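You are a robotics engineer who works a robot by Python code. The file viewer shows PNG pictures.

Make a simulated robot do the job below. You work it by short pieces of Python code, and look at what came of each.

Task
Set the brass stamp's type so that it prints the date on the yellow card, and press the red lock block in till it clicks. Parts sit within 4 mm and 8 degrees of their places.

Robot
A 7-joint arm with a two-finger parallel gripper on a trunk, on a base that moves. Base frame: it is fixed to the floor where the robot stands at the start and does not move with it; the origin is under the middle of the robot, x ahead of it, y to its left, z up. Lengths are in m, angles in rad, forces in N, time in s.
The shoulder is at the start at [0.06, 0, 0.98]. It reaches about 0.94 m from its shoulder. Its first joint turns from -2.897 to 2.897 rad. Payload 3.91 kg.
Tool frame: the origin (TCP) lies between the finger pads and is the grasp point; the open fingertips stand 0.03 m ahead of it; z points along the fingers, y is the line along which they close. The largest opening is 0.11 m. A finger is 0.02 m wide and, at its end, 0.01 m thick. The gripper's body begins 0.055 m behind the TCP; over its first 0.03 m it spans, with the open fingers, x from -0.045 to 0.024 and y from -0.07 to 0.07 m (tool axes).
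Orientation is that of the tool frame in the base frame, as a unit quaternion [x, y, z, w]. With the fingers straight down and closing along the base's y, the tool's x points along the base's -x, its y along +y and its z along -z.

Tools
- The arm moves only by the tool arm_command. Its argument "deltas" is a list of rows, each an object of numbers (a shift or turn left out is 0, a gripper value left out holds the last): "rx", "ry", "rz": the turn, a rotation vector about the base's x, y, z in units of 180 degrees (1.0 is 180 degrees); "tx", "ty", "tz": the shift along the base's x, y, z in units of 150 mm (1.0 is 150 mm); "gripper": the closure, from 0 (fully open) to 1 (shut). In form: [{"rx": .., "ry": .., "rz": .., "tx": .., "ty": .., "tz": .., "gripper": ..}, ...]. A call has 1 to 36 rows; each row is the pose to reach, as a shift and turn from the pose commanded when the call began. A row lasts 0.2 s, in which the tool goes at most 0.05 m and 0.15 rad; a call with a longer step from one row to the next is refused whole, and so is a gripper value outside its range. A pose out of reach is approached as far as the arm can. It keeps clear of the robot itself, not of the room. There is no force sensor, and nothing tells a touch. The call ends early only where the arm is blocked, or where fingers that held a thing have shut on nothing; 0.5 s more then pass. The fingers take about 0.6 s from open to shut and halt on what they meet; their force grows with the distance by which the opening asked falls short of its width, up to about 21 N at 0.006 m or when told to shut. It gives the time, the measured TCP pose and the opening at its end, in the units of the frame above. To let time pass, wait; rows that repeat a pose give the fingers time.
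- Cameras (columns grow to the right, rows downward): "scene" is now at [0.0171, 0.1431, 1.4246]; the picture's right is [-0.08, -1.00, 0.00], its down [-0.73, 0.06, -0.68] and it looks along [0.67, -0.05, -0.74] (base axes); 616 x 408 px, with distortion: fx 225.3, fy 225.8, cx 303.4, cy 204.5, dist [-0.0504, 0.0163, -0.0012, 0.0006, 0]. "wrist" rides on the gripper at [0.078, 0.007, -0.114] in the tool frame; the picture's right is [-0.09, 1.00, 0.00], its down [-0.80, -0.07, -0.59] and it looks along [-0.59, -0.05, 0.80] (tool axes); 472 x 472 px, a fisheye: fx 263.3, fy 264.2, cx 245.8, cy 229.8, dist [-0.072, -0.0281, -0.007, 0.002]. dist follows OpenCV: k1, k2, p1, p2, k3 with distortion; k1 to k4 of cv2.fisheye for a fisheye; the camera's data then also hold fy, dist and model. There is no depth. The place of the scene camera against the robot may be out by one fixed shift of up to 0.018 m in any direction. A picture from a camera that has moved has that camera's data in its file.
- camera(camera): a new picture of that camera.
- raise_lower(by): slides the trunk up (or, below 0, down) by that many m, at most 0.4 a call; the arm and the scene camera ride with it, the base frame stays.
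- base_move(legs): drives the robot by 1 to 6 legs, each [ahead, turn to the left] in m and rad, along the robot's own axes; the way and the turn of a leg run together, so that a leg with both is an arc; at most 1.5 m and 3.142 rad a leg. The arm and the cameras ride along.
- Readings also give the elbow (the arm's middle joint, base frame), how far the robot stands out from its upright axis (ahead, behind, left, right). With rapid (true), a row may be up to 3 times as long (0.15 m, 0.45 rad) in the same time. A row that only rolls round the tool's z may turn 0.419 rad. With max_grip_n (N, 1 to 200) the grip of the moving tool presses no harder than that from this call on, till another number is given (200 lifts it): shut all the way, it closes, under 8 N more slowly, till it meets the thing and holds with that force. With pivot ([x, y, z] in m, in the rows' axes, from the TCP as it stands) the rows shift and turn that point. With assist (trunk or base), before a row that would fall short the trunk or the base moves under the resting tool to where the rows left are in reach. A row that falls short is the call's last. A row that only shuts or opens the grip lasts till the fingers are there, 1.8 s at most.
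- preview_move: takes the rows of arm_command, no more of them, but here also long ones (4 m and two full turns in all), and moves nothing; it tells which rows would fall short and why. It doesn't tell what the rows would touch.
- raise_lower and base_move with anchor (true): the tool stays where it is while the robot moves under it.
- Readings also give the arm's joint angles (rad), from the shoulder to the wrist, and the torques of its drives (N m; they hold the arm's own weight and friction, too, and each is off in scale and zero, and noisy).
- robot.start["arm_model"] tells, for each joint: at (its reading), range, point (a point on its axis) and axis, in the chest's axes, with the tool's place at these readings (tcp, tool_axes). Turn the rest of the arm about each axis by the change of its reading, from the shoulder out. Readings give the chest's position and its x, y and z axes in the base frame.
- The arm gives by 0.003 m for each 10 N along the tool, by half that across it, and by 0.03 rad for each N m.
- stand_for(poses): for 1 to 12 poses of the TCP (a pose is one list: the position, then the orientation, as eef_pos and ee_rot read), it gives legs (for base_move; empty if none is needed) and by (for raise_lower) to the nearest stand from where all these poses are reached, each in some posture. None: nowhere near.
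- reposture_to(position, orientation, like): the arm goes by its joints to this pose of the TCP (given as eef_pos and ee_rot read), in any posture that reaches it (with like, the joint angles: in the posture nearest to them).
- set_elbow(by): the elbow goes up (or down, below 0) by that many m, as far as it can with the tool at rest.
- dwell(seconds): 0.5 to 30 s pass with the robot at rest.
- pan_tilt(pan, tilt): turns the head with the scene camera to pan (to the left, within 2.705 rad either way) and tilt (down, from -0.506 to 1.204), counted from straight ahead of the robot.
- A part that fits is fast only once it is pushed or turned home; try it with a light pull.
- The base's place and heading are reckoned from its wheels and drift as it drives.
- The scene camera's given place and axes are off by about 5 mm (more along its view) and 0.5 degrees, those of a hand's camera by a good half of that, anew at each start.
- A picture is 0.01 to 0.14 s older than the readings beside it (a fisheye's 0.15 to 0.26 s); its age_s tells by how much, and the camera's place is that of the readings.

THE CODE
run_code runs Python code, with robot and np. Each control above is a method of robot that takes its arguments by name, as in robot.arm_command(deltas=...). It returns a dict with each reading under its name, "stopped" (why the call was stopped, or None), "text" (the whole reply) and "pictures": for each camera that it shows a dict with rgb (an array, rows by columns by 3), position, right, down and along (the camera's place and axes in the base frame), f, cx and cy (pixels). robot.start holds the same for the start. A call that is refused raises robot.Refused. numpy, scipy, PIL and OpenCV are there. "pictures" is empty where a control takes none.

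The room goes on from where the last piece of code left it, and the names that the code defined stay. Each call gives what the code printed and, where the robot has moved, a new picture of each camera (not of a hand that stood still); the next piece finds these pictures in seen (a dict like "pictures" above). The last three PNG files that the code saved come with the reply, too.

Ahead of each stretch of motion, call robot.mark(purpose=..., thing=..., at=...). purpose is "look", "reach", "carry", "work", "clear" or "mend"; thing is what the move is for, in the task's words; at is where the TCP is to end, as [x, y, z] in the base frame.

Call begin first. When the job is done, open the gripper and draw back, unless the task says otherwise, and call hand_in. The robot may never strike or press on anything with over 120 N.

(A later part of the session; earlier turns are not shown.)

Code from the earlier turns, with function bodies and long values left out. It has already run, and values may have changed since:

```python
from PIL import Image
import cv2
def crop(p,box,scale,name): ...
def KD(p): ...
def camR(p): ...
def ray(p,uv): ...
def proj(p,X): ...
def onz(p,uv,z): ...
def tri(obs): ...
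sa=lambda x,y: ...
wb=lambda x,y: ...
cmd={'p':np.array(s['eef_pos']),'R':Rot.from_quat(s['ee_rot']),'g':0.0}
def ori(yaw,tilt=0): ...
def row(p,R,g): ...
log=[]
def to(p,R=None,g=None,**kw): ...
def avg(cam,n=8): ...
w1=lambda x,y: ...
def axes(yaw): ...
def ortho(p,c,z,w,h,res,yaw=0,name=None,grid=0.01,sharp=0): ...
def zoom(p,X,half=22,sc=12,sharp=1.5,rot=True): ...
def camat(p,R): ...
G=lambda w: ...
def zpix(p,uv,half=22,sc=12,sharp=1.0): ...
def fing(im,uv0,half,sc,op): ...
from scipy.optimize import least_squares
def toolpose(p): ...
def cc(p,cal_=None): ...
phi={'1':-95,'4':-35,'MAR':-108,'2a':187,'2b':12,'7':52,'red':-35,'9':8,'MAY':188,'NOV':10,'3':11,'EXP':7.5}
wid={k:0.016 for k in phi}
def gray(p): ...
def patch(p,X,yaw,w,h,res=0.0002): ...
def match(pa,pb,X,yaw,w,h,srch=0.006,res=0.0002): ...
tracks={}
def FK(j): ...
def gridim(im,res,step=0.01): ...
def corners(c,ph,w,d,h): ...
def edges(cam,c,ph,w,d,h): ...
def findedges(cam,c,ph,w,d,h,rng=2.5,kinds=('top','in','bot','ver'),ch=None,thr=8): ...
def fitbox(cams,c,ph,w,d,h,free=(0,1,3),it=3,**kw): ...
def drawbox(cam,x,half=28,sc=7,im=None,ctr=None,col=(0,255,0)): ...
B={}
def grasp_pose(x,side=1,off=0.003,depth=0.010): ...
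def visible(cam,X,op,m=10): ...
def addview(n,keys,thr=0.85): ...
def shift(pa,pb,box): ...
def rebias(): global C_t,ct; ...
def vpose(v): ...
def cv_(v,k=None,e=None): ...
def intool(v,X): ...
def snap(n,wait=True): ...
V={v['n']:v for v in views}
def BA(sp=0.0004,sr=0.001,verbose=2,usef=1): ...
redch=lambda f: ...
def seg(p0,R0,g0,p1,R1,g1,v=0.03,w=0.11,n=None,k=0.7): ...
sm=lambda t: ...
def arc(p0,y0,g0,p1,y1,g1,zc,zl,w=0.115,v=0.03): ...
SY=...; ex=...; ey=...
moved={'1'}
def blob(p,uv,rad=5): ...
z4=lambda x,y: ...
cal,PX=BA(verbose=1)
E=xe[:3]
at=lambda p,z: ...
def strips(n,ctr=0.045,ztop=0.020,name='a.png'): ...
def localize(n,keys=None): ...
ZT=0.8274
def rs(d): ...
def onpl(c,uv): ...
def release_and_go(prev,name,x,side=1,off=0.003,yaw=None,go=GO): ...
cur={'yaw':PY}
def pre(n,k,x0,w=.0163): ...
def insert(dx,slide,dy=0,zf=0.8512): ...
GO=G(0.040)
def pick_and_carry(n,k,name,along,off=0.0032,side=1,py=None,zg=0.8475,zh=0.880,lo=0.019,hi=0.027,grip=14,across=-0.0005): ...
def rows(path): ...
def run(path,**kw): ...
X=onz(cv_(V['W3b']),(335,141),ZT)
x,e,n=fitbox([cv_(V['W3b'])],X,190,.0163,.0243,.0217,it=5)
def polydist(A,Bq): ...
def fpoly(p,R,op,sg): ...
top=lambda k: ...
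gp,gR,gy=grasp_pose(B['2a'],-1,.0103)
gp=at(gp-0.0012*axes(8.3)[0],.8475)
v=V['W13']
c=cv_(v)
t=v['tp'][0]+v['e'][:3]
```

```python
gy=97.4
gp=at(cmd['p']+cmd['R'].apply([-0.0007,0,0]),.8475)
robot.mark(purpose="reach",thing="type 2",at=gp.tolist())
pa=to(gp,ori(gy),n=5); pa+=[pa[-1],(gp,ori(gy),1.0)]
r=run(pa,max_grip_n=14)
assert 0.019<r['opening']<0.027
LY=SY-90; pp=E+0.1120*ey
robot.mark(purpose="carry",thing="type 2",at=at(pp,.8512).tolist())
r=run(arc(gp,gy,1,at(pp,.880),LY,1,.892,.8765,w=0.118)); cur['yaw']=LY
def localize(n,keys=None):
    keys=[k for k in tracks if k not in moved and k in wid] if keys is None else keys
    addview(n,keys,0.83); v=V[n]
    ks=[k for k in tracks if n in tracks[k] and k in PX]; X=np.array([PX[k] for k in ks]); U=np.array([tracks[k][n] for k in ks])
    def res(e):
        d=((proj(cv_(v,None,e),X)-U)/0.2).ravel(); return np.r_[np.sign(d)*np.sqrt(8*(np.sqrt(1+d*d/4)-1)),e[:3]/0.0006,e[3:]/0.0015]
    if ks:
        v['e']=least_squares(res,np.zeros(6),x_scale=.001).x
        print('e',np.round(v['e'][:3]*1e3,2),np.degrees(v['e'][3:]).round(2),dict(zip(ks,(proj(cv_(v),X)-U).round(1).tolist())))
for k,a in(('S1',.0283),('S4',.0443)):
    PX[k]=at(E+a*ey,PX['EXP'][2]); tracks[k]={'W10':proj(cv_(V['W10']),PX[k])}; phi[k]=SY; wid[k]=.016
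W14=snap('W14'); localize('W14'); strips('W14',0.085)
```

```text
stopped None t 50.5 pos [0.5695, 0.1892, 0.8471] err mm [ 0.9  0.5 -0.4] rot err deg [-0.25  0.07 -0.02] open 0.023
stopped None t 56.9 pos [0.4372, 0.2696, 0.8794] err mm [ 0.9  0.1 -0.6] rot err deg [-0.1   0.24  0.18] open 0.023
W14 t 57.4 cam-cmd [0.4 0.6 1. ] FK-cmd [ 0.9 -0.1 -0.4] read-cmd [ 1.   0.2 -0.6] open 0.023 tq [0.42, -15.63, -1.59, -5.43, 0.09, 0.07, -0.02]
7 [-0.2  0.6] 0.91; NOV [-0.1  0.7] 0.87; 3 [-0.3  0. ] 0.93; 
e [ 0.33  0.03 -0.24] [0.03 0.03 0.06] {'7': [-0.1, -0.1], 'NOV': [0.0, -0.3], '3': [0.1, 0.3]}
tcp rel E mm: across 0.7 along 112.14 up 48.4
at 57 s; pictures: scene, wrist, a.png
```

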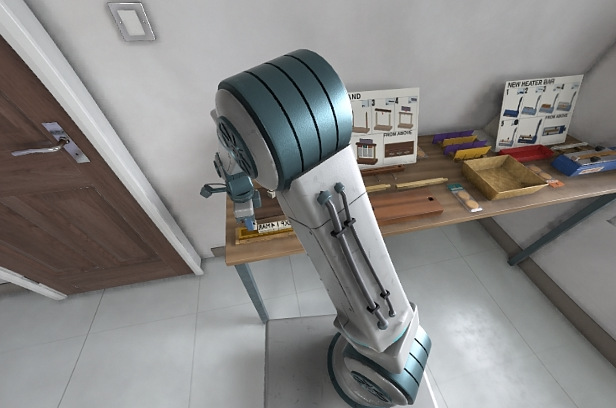

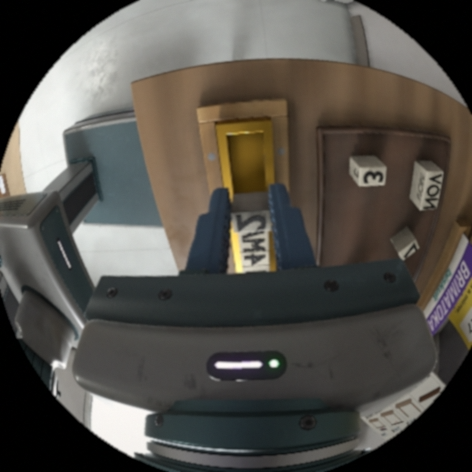

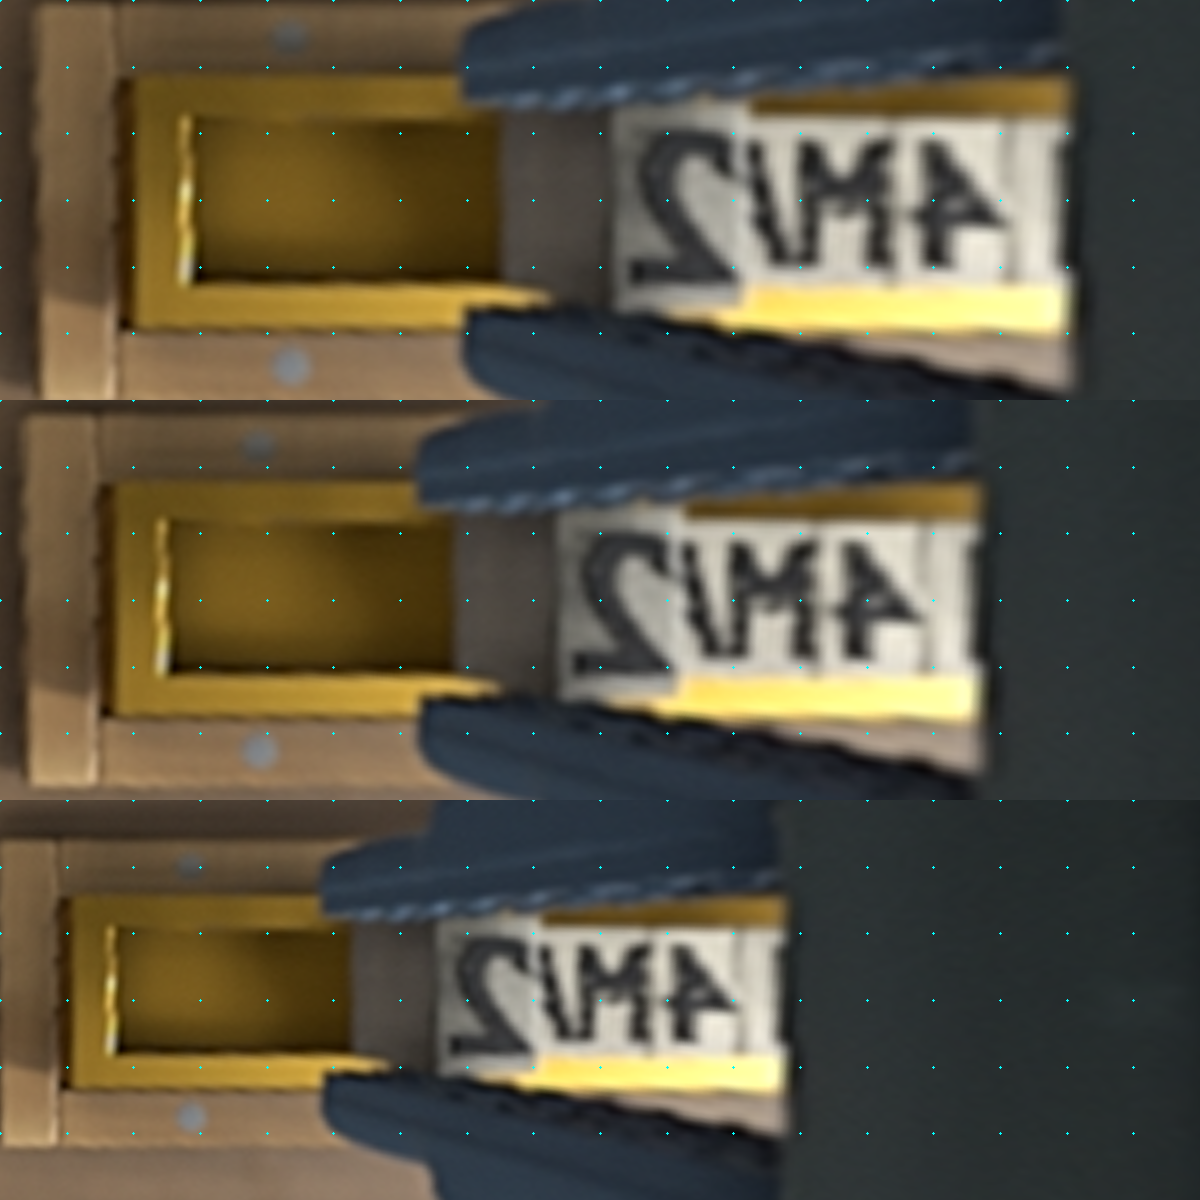

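```python
insert(-0.0011,0.0019)
W15=snap('W15'); localize('W15'); strips('W15',0.085)
for k in('7',): print(fitbox([cv_(V['W14'])],B[k][:3],B[k][3],.0163,.0243,.0217,it=4))
```

```text
stopped None t 59.5 pos [0.4368, 0.2669, 0.8518] err mm [ 1.3 -0.6  0.6] rot err deg [0.07 0.25 0.18] open 0.023
W15 t 60.0 cam-cmd [1.2 0.9 1.3] FK-cmd [ 0.4 -0.4  0.4] read-cmd [ 1.2 -0.7  0.6] open 0.023 tq [0.69, -15.54, -2.66, -3.77, -0.18, 0.49, 0.01]
NOV [-0.   0.2] 0.85; 3 [-0.  -0.6] 0.92; 
e [ 0.07 -0.24  0.07] [-0.01  0.03  0.06] {'NOV': [0.0, -0.4], '3': [-0.0, 0.3]}
tcp rel E mm: across -0.46 along 109.83 up 20.28
(array([ 0.602 ,  0.2115,  0.8274, 49.5249,  0.0163,  0.0243,  0.0217]), np.float64(0.2781959536004858), 32)
at 60 s; pictures: scene, wrist, a.png
```

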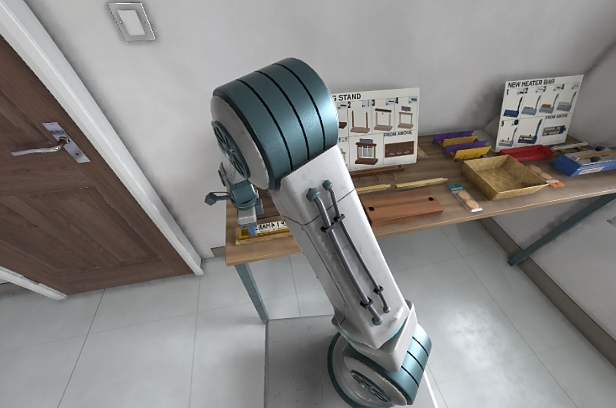

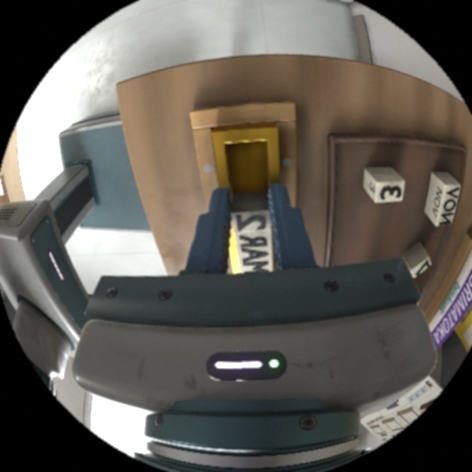

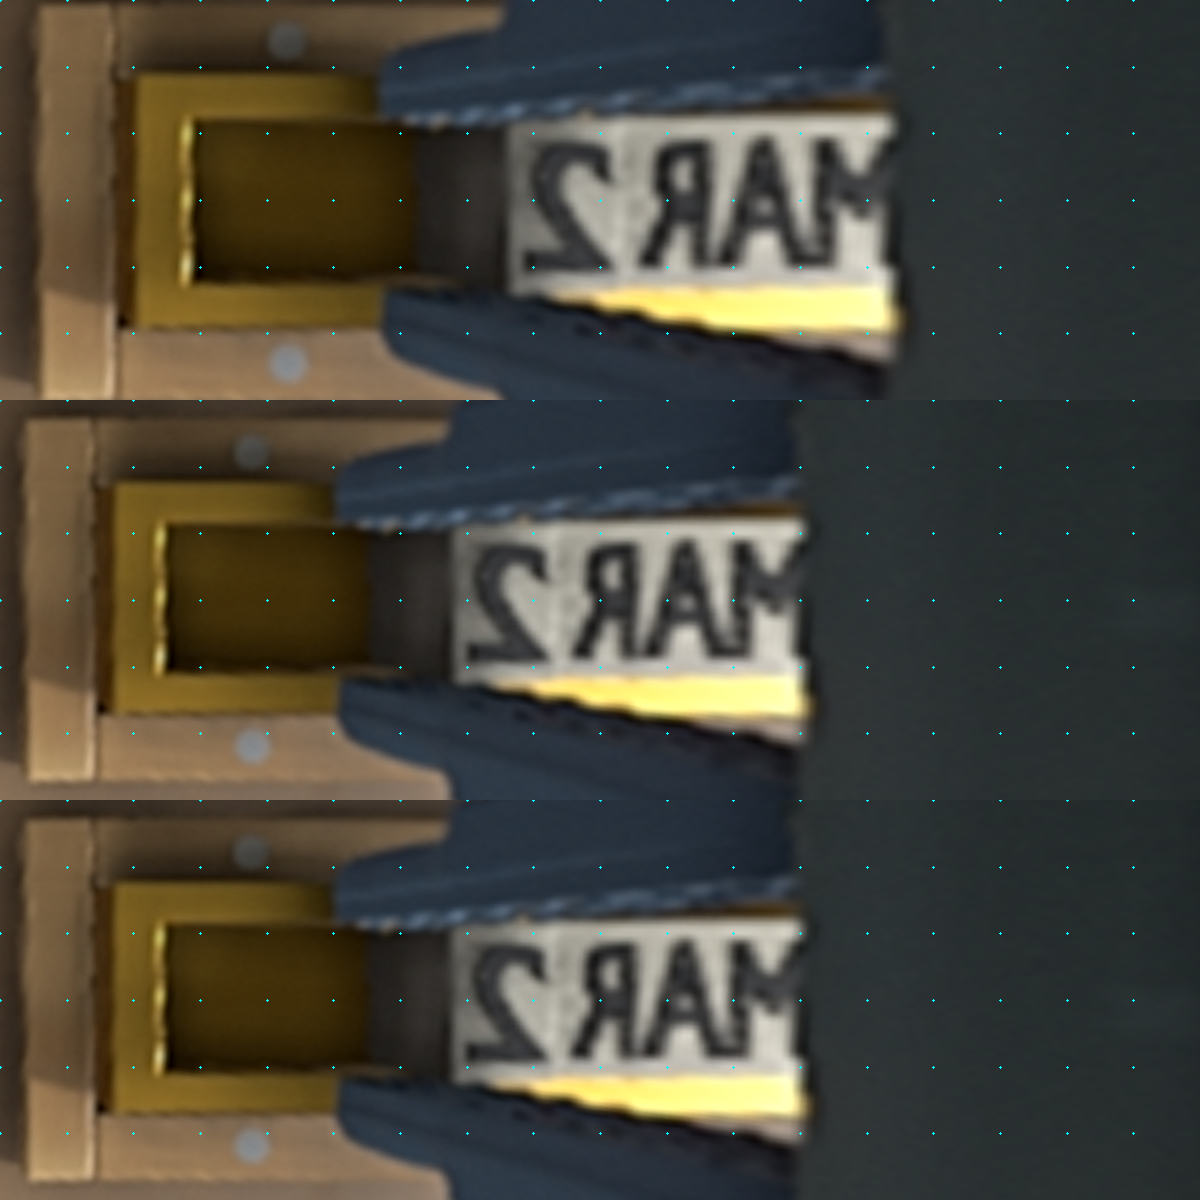

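```python
B['7'][3]=48.2
release_and_go("type 2","type 7",B['7'],side=-1,off=0.004,go=GO)
W16=snap('W16'); localize('W16'); pre('W16','7',B['7'])
Image.fromarray(np.vstack([gridim(ortho(cv_(V['W16']),E+.065*ey,z,0.18,0.06,0.00015,SY,sharp=1.)[0],0.00015) for z in(E[2]-0.013,E[2])])).save('b.png')
```

```text
stopped None t 60.6 pos [0.4365, 0.2667, 0.8512] err mm [ 1.  -0.8  0. ] rot err deg [0.07 0.25 0.18] open 0.0405
stopped None t 63.1 pos [0.5994, 0.2136, 0.8665] err mm [ 0.5 -0.5 -1. ] rot err deg [-0.17  0.19 -0.04] open 0.0405
W16 t 63.6 cam-cmd [ 1.9  0.3 -0.4] FK-cmd [ 1.2  0.3 -0.5] read-cmd [ 0.4 -0.7 -1. ] open 0.0405 tq [0.32, -21.43, -1.48, -6.15, 0.11, 0.03, 0.13]
7 [-1.4 -0.7] 0.95; 9 [-1. -1.] 0.98; NOV [-0.9 -0.6] 0.94; 3 [-0.6 -0.6] 0.95; EXP [-0.4 -0.4] 0.95; S1 [-0.3 -0.2] 0.97; 
e [0.47 0.19 0.25] [-0.01 -0.06  0.1 ] {'7': [0.3, 0.1], '9': [0.1, 0.2], 'NOV': [-0.0, -0.1], '3': [-0.4, 0.1], 'EXP': [0.0, -0.1], 'S1': [-0.1, -0.2]}
[ 0.6018  0.2113  0.8274 45.9215  0.0163  0.0243  0.0217] 0.36 47 in tool [-0.0031 -0.0011  0.0401]
free (array([ 0.6021,  0.211 ,  0.8274, 45.9604,  0.0156,  0.0243,  0.0239]), np.float64(0.21490198353028214), 45)
at 64 s; pictures: scene, wrist, a.png, b.png
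```

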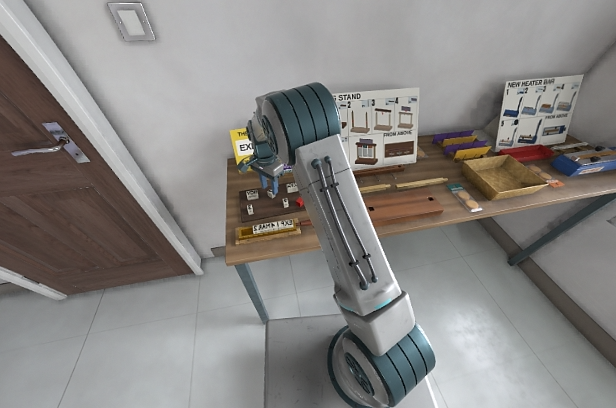

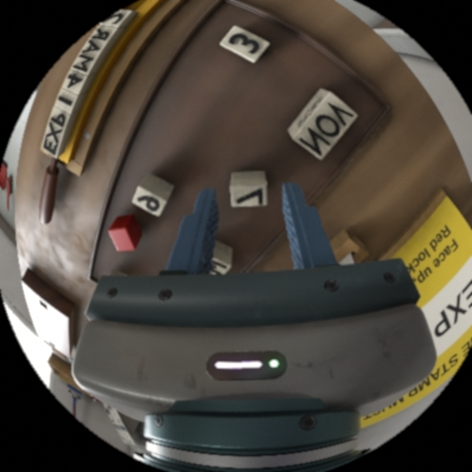

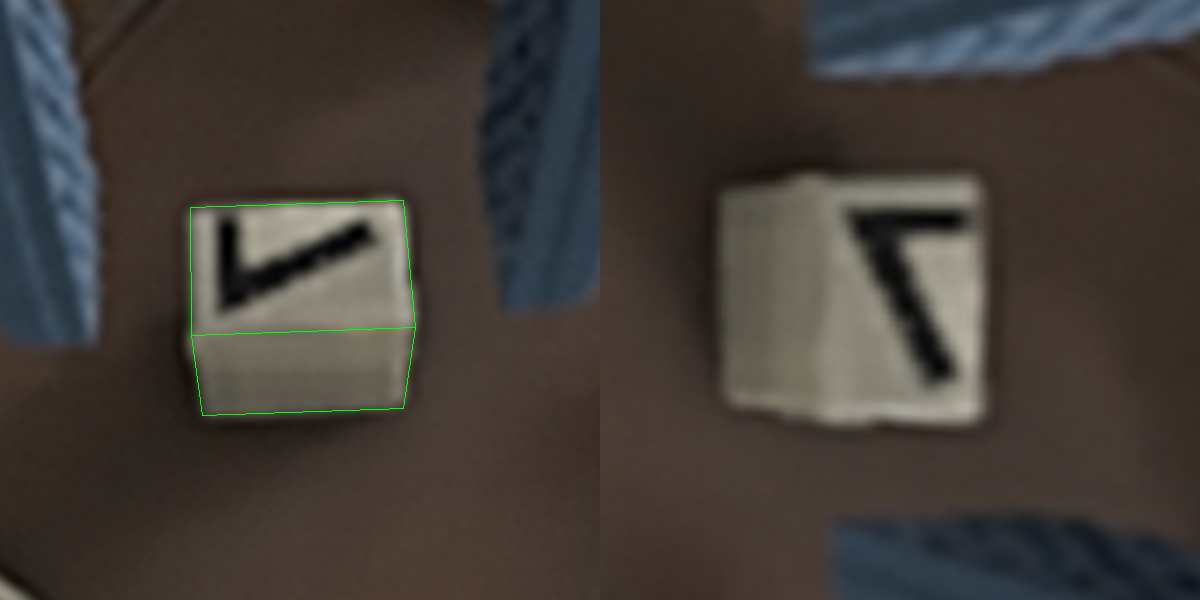

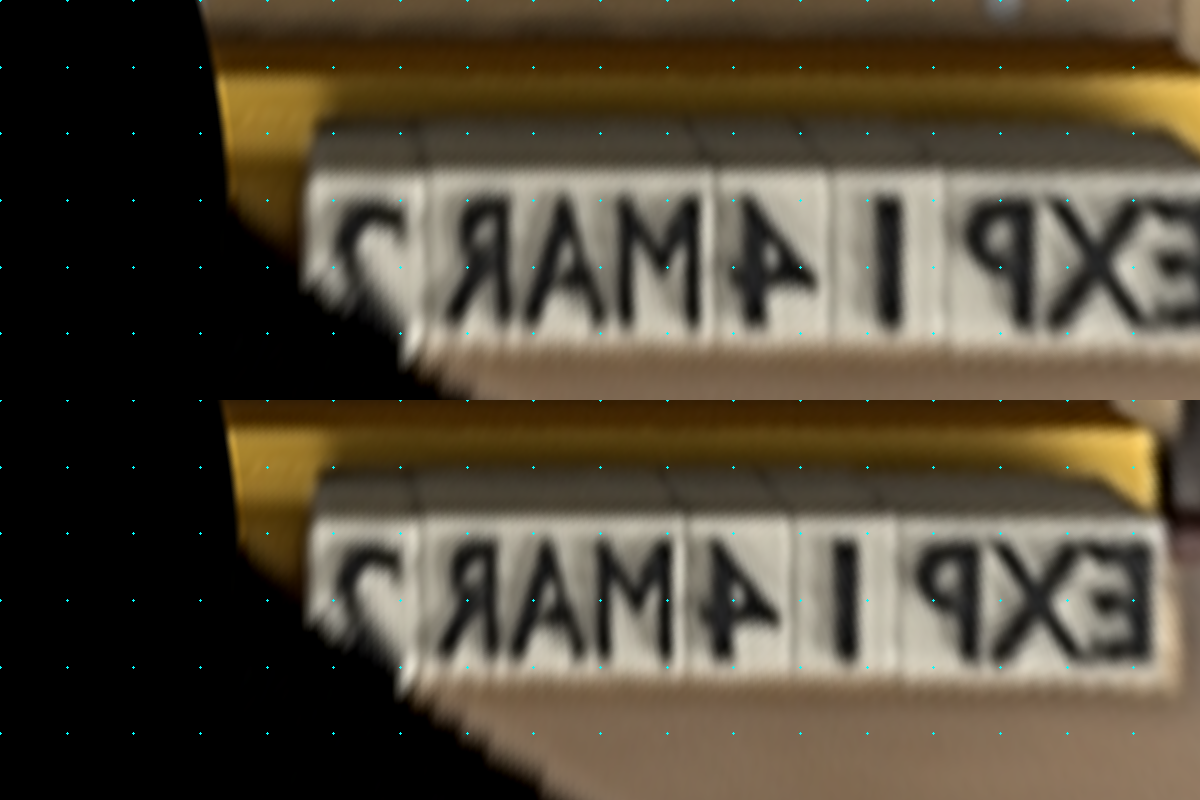

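```python
pick_and_carry('W16','7','type 7',0.1222,off=0.004,side=-1,across=-0.0010)
W17=snap('W17'); localize('W17'); strips('W17',0.085)
for nn in('W3b','W12','W13','W16'):
    print(nn,fitbox([cv_(V[nn])],B['red'][:3],B['red'][3],.0195,.0235,.021,it=4,kinds=('top','bot','ver'),ch=redch))
xr,e,n=fitbox([cv_(V[nn]) for nn in('W3b','W4','W5','W9','W12','W13','W16')],B['red'][:3],B['red'][3],.0195,.0235,.021,free=range(7),it=3,kinds=('top','bot','ver'),ch=redch); print(xr,e,n)
Image.fromarray(np.vstack([np.hstack([zoom(cv_(V[n]),xr[:3]-[0,0,.008],28,7) for n in ns]) for ns in(['W3b','W5','W6'],['W9','W12','W16'])])).save('b.png')
```

```text
grasp [0.5977 0.214  0.8475] -44.07847358673484
stopped None t 65.6 pos [0.599, 0.2116, 0.8468] err mm [ 1.3 -2.4 -0.7] rot err deg [-0.21  0.09  0.03] open 0.023
stopped None t 67.9 pos [0.4353, 0.278, 0.8798] err mm [ 1.3 -1.5 -0.2] rot err deg [0.08 0.09 0.09] open 0.023
W17 t 68.4 cam-cmd [ 2.4 -0.9 -0.4] FK-cmd [ 1.  -1.2 -0.2] read-cmd [ 1.8 -1.2 -0.2] open 0.023 tq [0.57, -15.91, -1.98, -5.56, 0.15, 0.0, -0.04]
NOV [-0.2 -0.5] 0.88; 3 [-0.4 -1.3] 0.93; 
e [ 0.32 -0.54  0.28] [-0.04  0.    0.04] {'NOV': [-0.0, -0.3], '3': [0.0, 0.3]}
tcp rel E mm: across 0.22 along 120.98 up 48.66
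W3b (array([  0.5521,   0.1089,   0.8261, -39.9454,   0.0195,   0.0235,
         0.021 ]), np.float64(0.1676544097811449), 45)
W12 (array([  0.5521,   0.1088,   0.8261, -39.646 ,   0.0195,   0.0235,
         0.021 ]), np.float64(0.25624552148461044), 32)
W13 (array([  0.5522,   0.1086,   0.8261, -39.5679,   0.0195,   0.0235,
         0.021 ]), np.float64(0.04254797350589929), 23)
W16 (array([  0.5523,   0.1088,   0.8261, -40.326 ,   0.0195,   0.0235,
         0.021 ]), np.float64(0.5302950421022349), 34)
[  0.5522   0.1088   0.8256 -39.6186   0.0195   0.0236   0.02  ] 0.3052879750366941 243
at 68 s; pictures: scene, wrist, a.png, b.png
```

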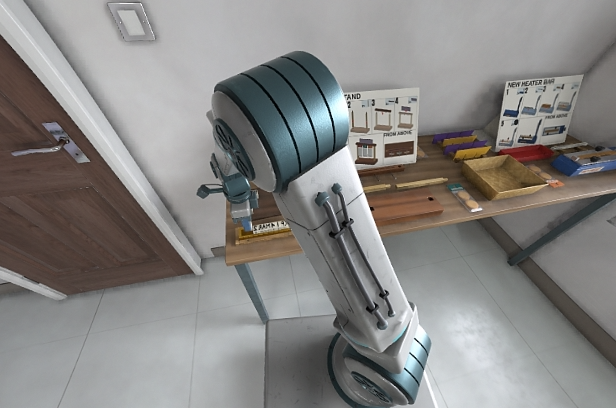

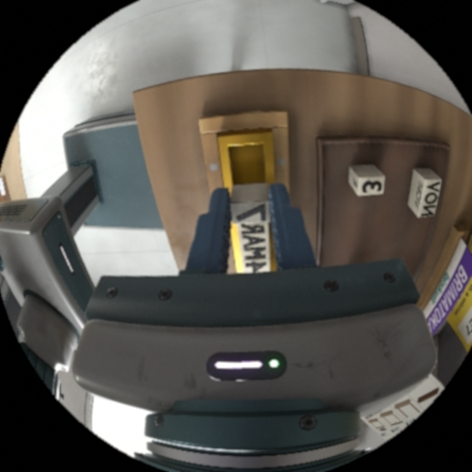

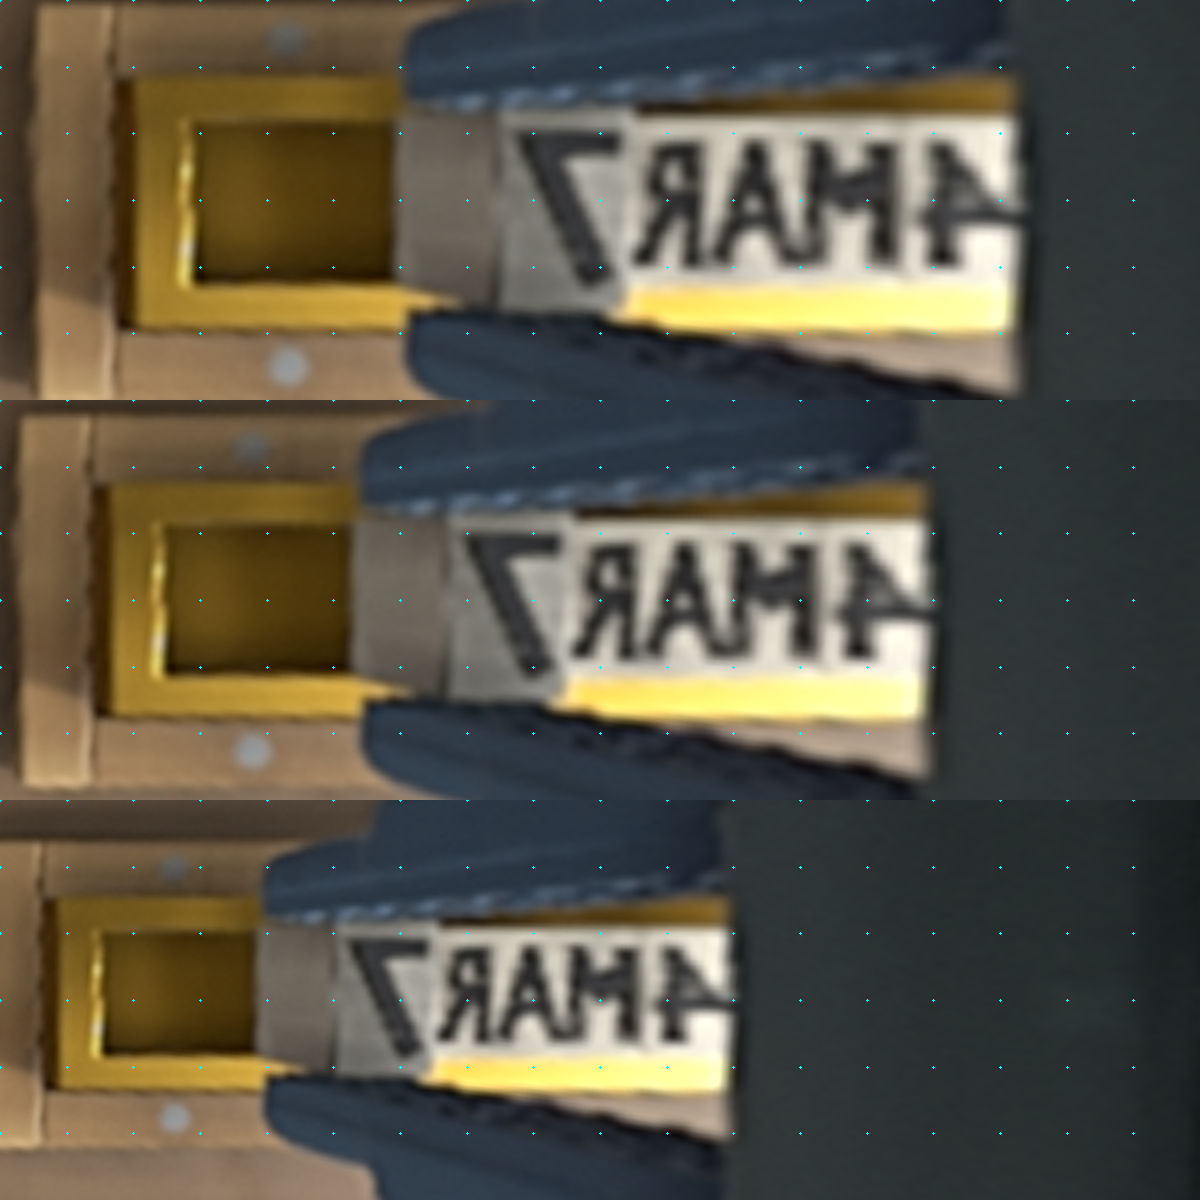

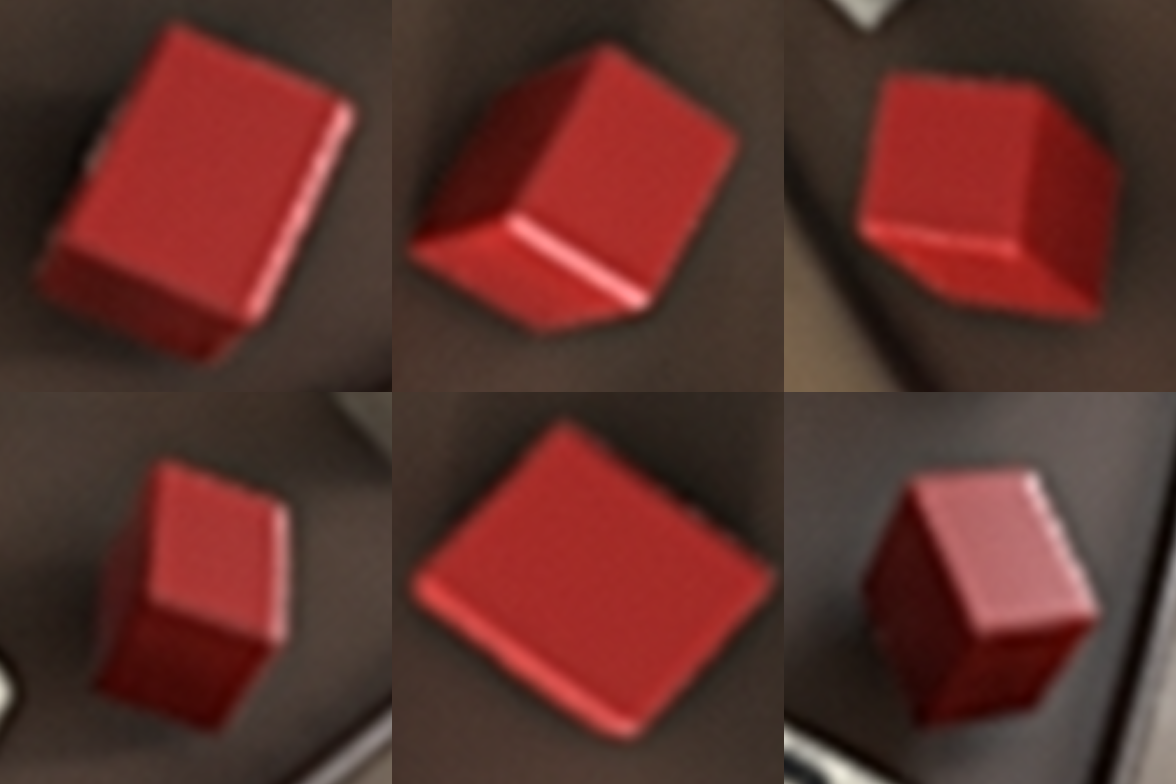

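```python
insert(-0.0005,0.0020,dy=0.0003)
W18=snap('W18'); localize('W18'); strips('W18',0.085)
B['red']=xr
pth=arc(cmd['p'],cur['yaw'],GO,at(xr[:3],.8675),xr[3]-90,GO,.89,.874)+[(at(xr[:3],.846),ori(xr[3]-90),GO)]
print(robot.preview_move(deltas=rows(pth))['text']); print(log[-1]['joint angles'])
```

```text
stopped None t 70.5 pos [0.4354, 0.277, 0.8515] err mm [ 1.6 -0.8  0.3] rot err deg [0.   0.   0.18] open 0.023
W18 t 71.0 cam-cmd [1.5 0.3 1.5] FK-cmd [ 0.6 -0.3 -0.1] read-cmd [ 1.6 -0.8  0.2] open 0.023 tq [0.36, -16.16, -1.76, -4.46, 0.08, 0.13, -0.03]
NOV [-0.4  0.5] 0.83; 3 [-0.5 -0.3] 0.92; 
e [0.3  0.04 0.14] [-0.    0.02  0.08] {'NOV': [0.0, -0.4], '3': [0.0, 0.3]}
tcp rel E mm: across -0.44 along 120.29 up 20.3
every row is in reach
[-0.866, 0.503, -0.284, 1.951, 0.209, 0.717, 1.899]
at 71 s; pictures: scene, wrist, a.png
```

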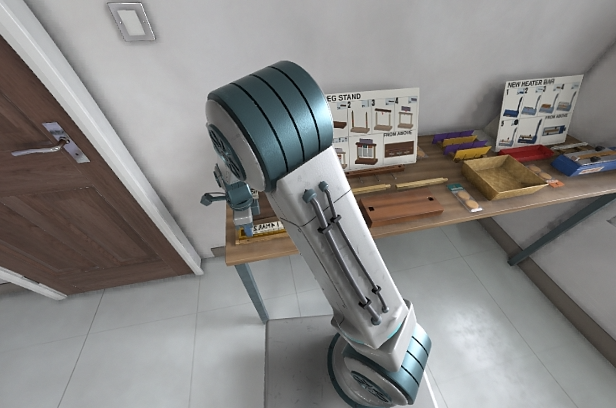

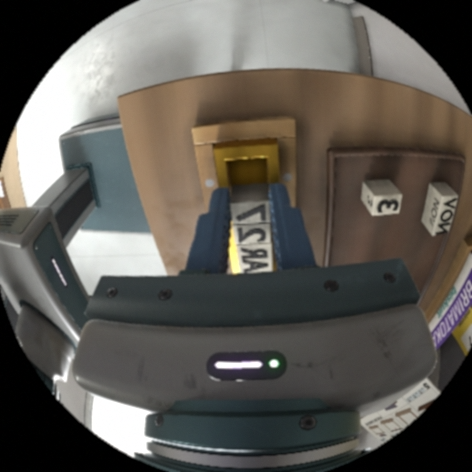

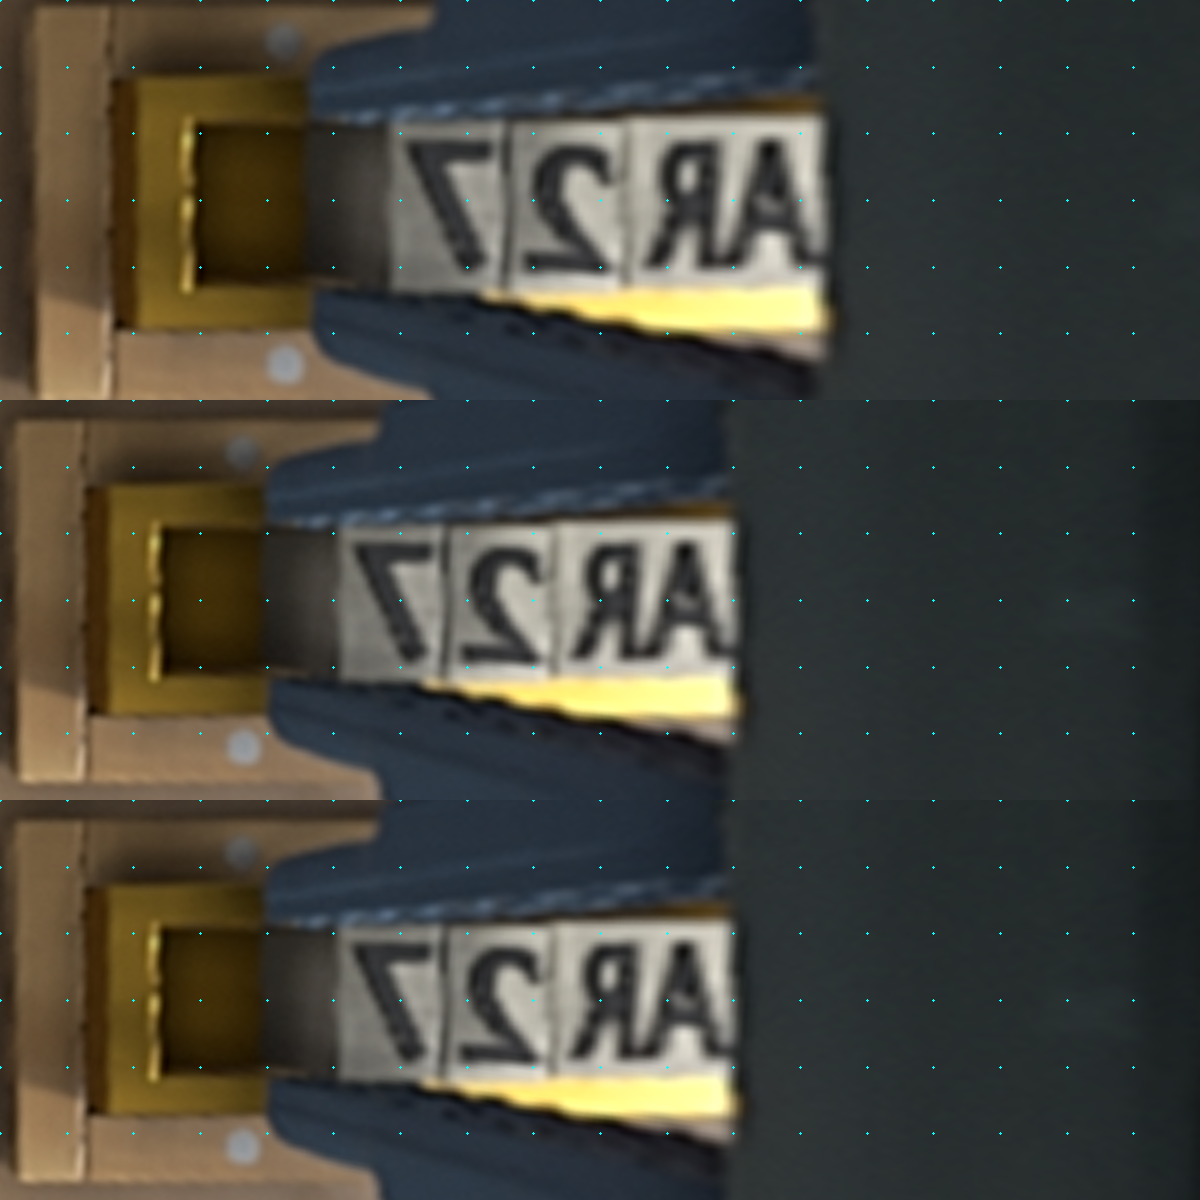

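```python
run(to(cmd['p']-0.0007*ey,n=2))
release_and_go("type 7","red lock block",B['red'],side=-1,off=0.0025,go=GO)
W19=snap('W19'); localize('W19')
c=cv_(V['W19']); x,e,m=fitbox([c],B['red'][:3],*B['red'][3:],it=5,kinds=('top','bot','ver'),ch=redch); print(x,e,m,intool(V['W19'],x[:3])); B['red']=x
Image.fromarray(drawbox(c,x,50,6)).save('a.png')
Image.fromarray(np.vstack([gridim(ortho(c,E+.065*ey,z,0.18,0.06,0.00015,SY,sharp=1.)[0],0.00015) for z in(E[2]-0.013,E[2])])).save('b.png')
```

```text
stopped None t 71.4 pos [0.4354, 0.277, 0.8514] err mm [ 1.6 -0.1  0.2] rot err deg [-0.09  0.08  0.18] open 0.023
stopped None t 72.0 pos [0.4352, 0.2775, 0.8506] err mm [ 1.4  0.4 -0.6] rot err deg [-0.09  0.08  0.18] open 0.0406
stopped None t 74.8 pos [0.5558, 0.1114, 0.8663] err mm [ 2.1  0.6 -1.2] rot err deg [ 0.1   0.05 -0.07] open 0.0406
W19 t 75.3 cam-cmd [0.5 1.2 1. ] FK-cmd [ 1.1 -0.1  0. ] read-cmd [ 2.2  0.7 -1.3] open 0.0406 tq [0.36, -17.72, -3.25, -5.31, 0.11, 0.04, 0.04]
9 [1.  0.5] 0.8; EXP [0.3 0.4] 0.87; MAY [0.9 0.1] 0.92; S1 [0.6 0. ] 0.94; S4 [0.8 0.5] 0.93; 
e [-0.27  0.32 -0.15] [ 0.03  0.01 -0.06] {'EXP': [0.3, -0.2], 'MAY': [-0.0, 0.1], 'S1': [-0.0, 0.3], 'S4': [-0.3, -0.2]}
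[  0.5523   0.109    0.8256 -39.2072   0.0195   0.0236   0.02  ] 0.3606362772091548 45 [-0.0032  0.0004  0.0417]
at 75 s; pictures: scene, wrist, a.png, b.png
```

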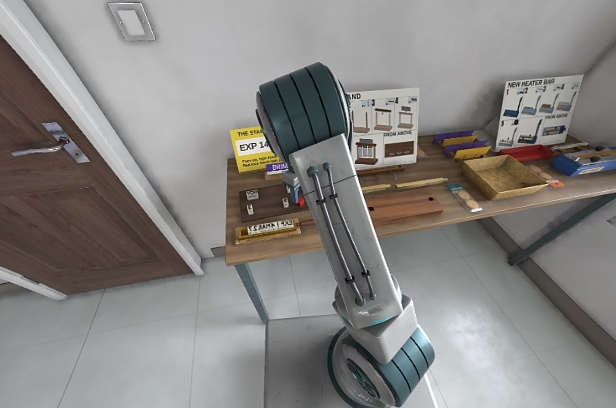

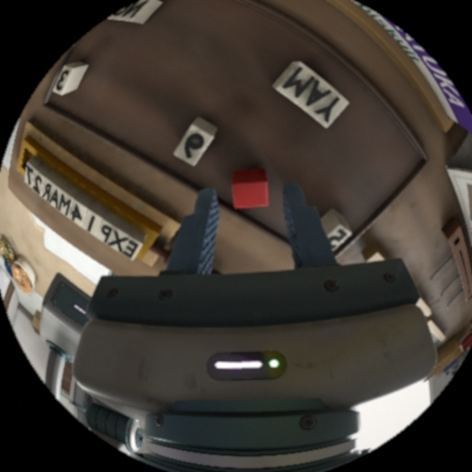

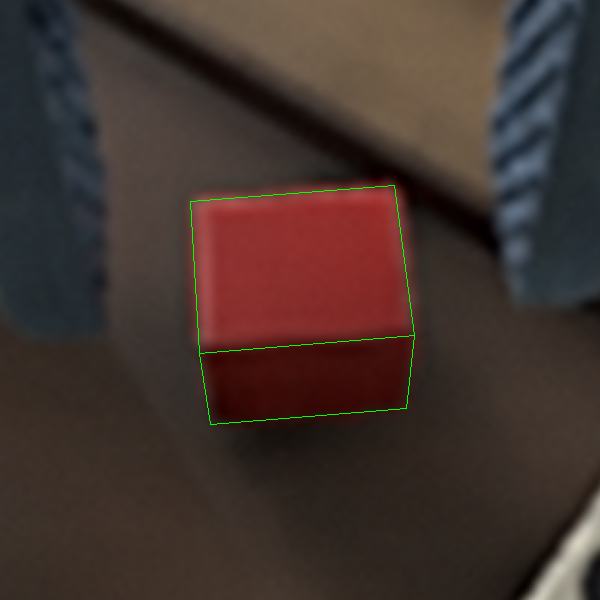

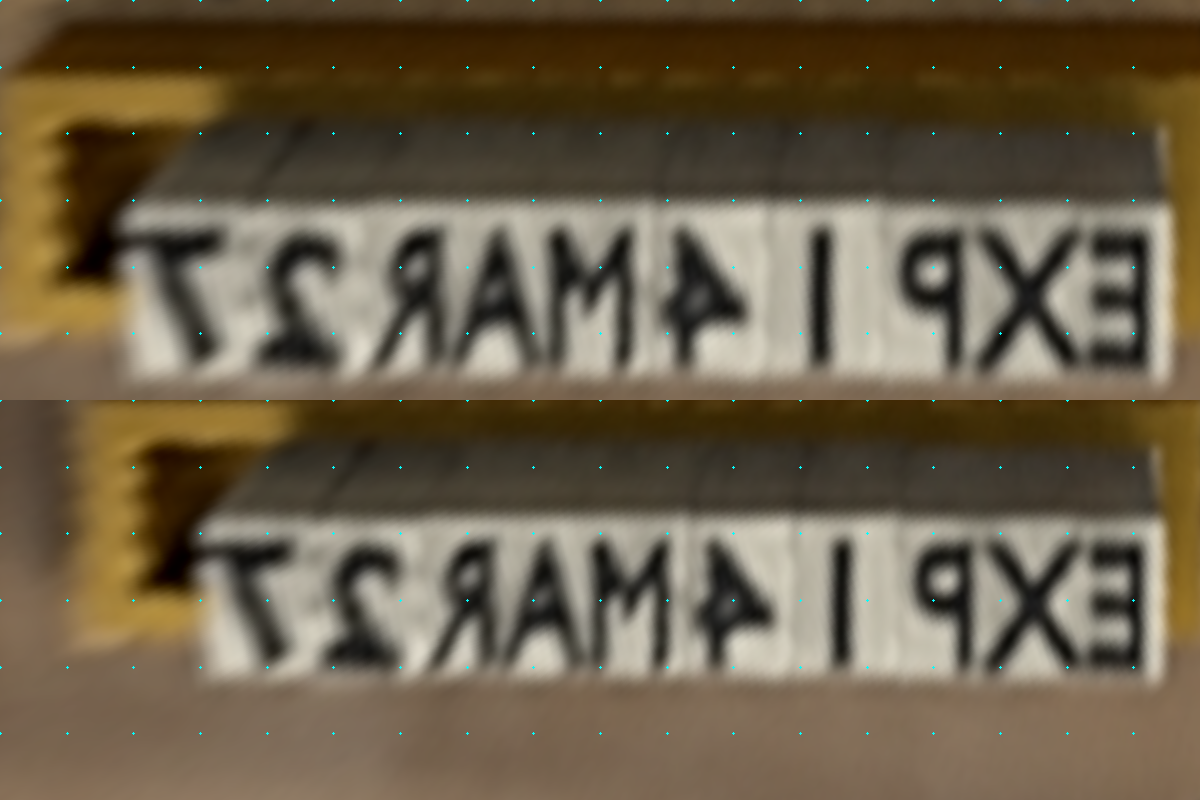

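```python
B['red'][3]=-39.5
pick_and_carry('W19','red','red lock block',0.1382,off=0.0025,side=-1,across=-0.0014,grip=200)
W20=snap('W20')
for k,a in(('SM',.0723),):
    PX[k]=at(E+a*ey,PX['EXP'][2]); tracks[k]={'W16':proj(cv_(V['W16']),PX[k])}; phi[k]=SY; wid[k]=.04
localize('W20'); strips('W20',0.095,ztop=0.0218)
```

```text
grasp [0.5536 0.1099 0.8475] -129.5
stopped None t 76.8 pos [0.5538, 0.1086, 0.8467] err mm [ 0.2 -1.3 -0.8] rot err deg [-0.05  0.1  -0.19] open 0.0231
stopped None t 79.5 pos [0.4316, 0.2946, 0.8795] err mm [-0.  -0.7 -0.5] rot err deg [ 0.08  0.09 -0.23] open 0.0231
W20 t 80.0 cam-cmd [ 0.6 -1.9 -0.8] FK-cmd [ 0.8 -1.8  0. ] read-cmd [-0.  -0.5 -0.6] open 0.0231 tq [0.17, -15.82, -1.73, -5.21, 0.09, 0.06, 0.09]
NOV [-0.  -0.7] 0.85; 3 [-0.3 -1.4] 0.92; 
e [ 0.29 -0.67  0.28] [-0.05  0.01  0.02] {'NOV': [-0.1, -0.3], '3': [0.1, 0.3]}
tcp rel E mm: across -1.14 along 136.88 up 48.48
at 80 s; pictures: scene, wrist, a.png
```

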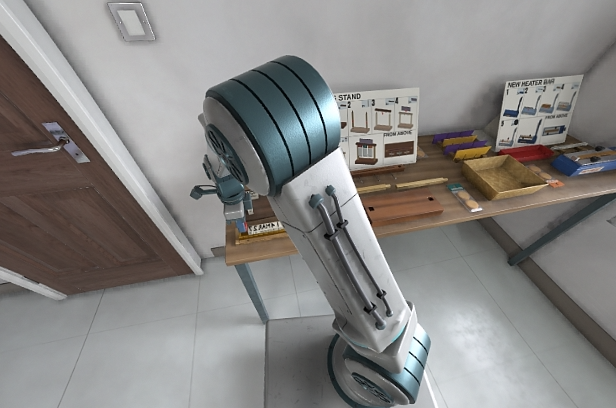

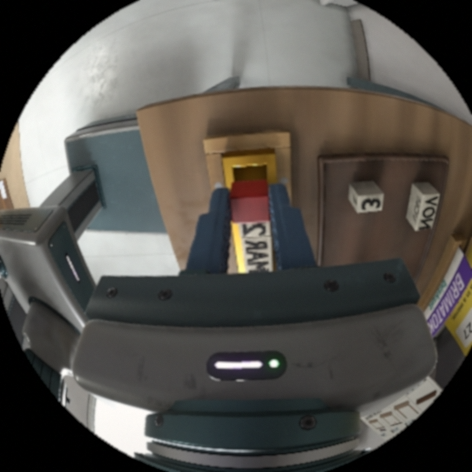

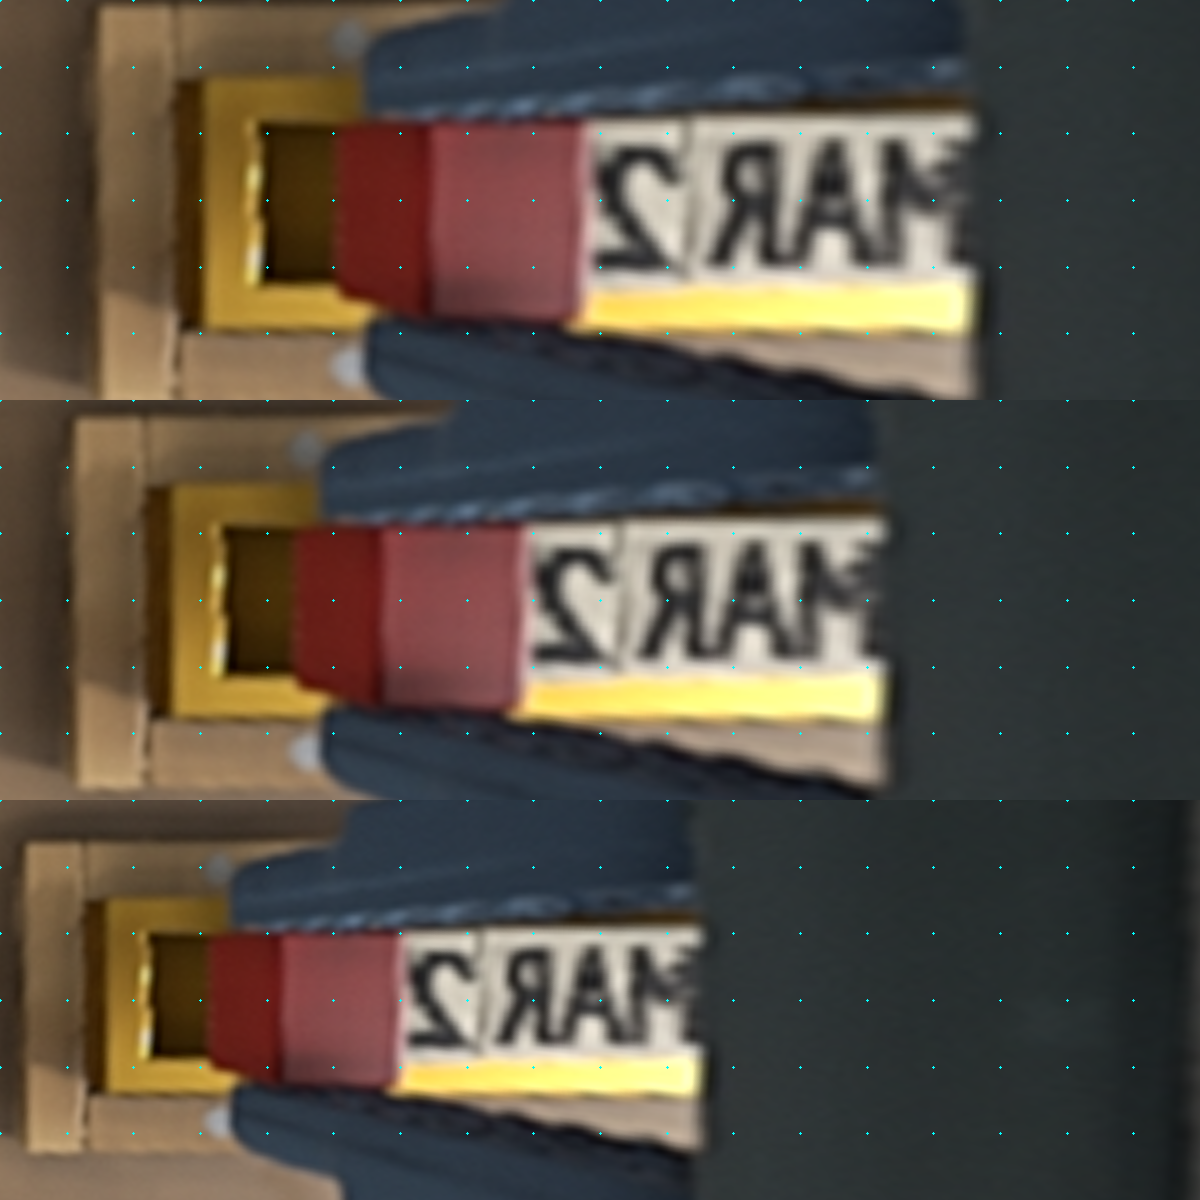

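```python
p0=cmd['p']+0.0006*ex+0.0009*ey; R=cmd['R']
run([(at(p0,z),R,1) for z in(0.878,0.874,0.869,0.864,0.860,0.857,0.854,0.852,0.8512)])
W21=snap('W21'); localize('W21'); strips('W21',0.095,ztop=0.0218)
def jac(j):
    J=np.zeros((3,7));p=FK(j)[0]
    for i in range(7):
        k=np.array(j,float);k[i]+=1e-4;J[:,i]=(FK(k)[0]-p)/1e-4
    return J
def force(a,b): return np.linalg.lstsq(jac(V[b]['j']).T,np.array(V[b]['tq'])-V[a]['tq'],rcond=None)[0].round(1)
print(force('W20','W21'),force('W17','W18'),force('W14','W15'),jac(V['W21']['j'])[2])
```

```text
stopped None t 81.9 pos [0.4332, 0.2963, 0.8514] err mm [ 1.1 -0.   0.2] rot err deg [ 0.08  0.09 -0.23] open 0.0231
W21 t 82.4 cam-cmd [0.3 0.7 1.8] FK-cmd [ 0.4 -0.1 -0.1] read-cmd [ 1.1 -0.   0.1] open 0.0231 tq [-0.05, -16.34, -1.76, -4.64, 0.13, -0.03, 0.09]
NOV [0.  0.4] 0.82; 3 [-0.3 -0.4] 0.9; 
e [ 0.15 -0.08  0.17] [-0.01 -0.01  0.  ] {'3': [0.0, 0.0]}
tcp rel E mm: across -0.31 along 139.12 up 20.38
[-1.3 -0.8  1.3] [-2.3 -1.2  1. ] [-2.2 -3.4  0.9] [-0.0001 -0.4645 -0.0522 -0.2567  0.0004  0.0002 -0.    ]
at 82 s; pictures: scene, wrist, a.png
```

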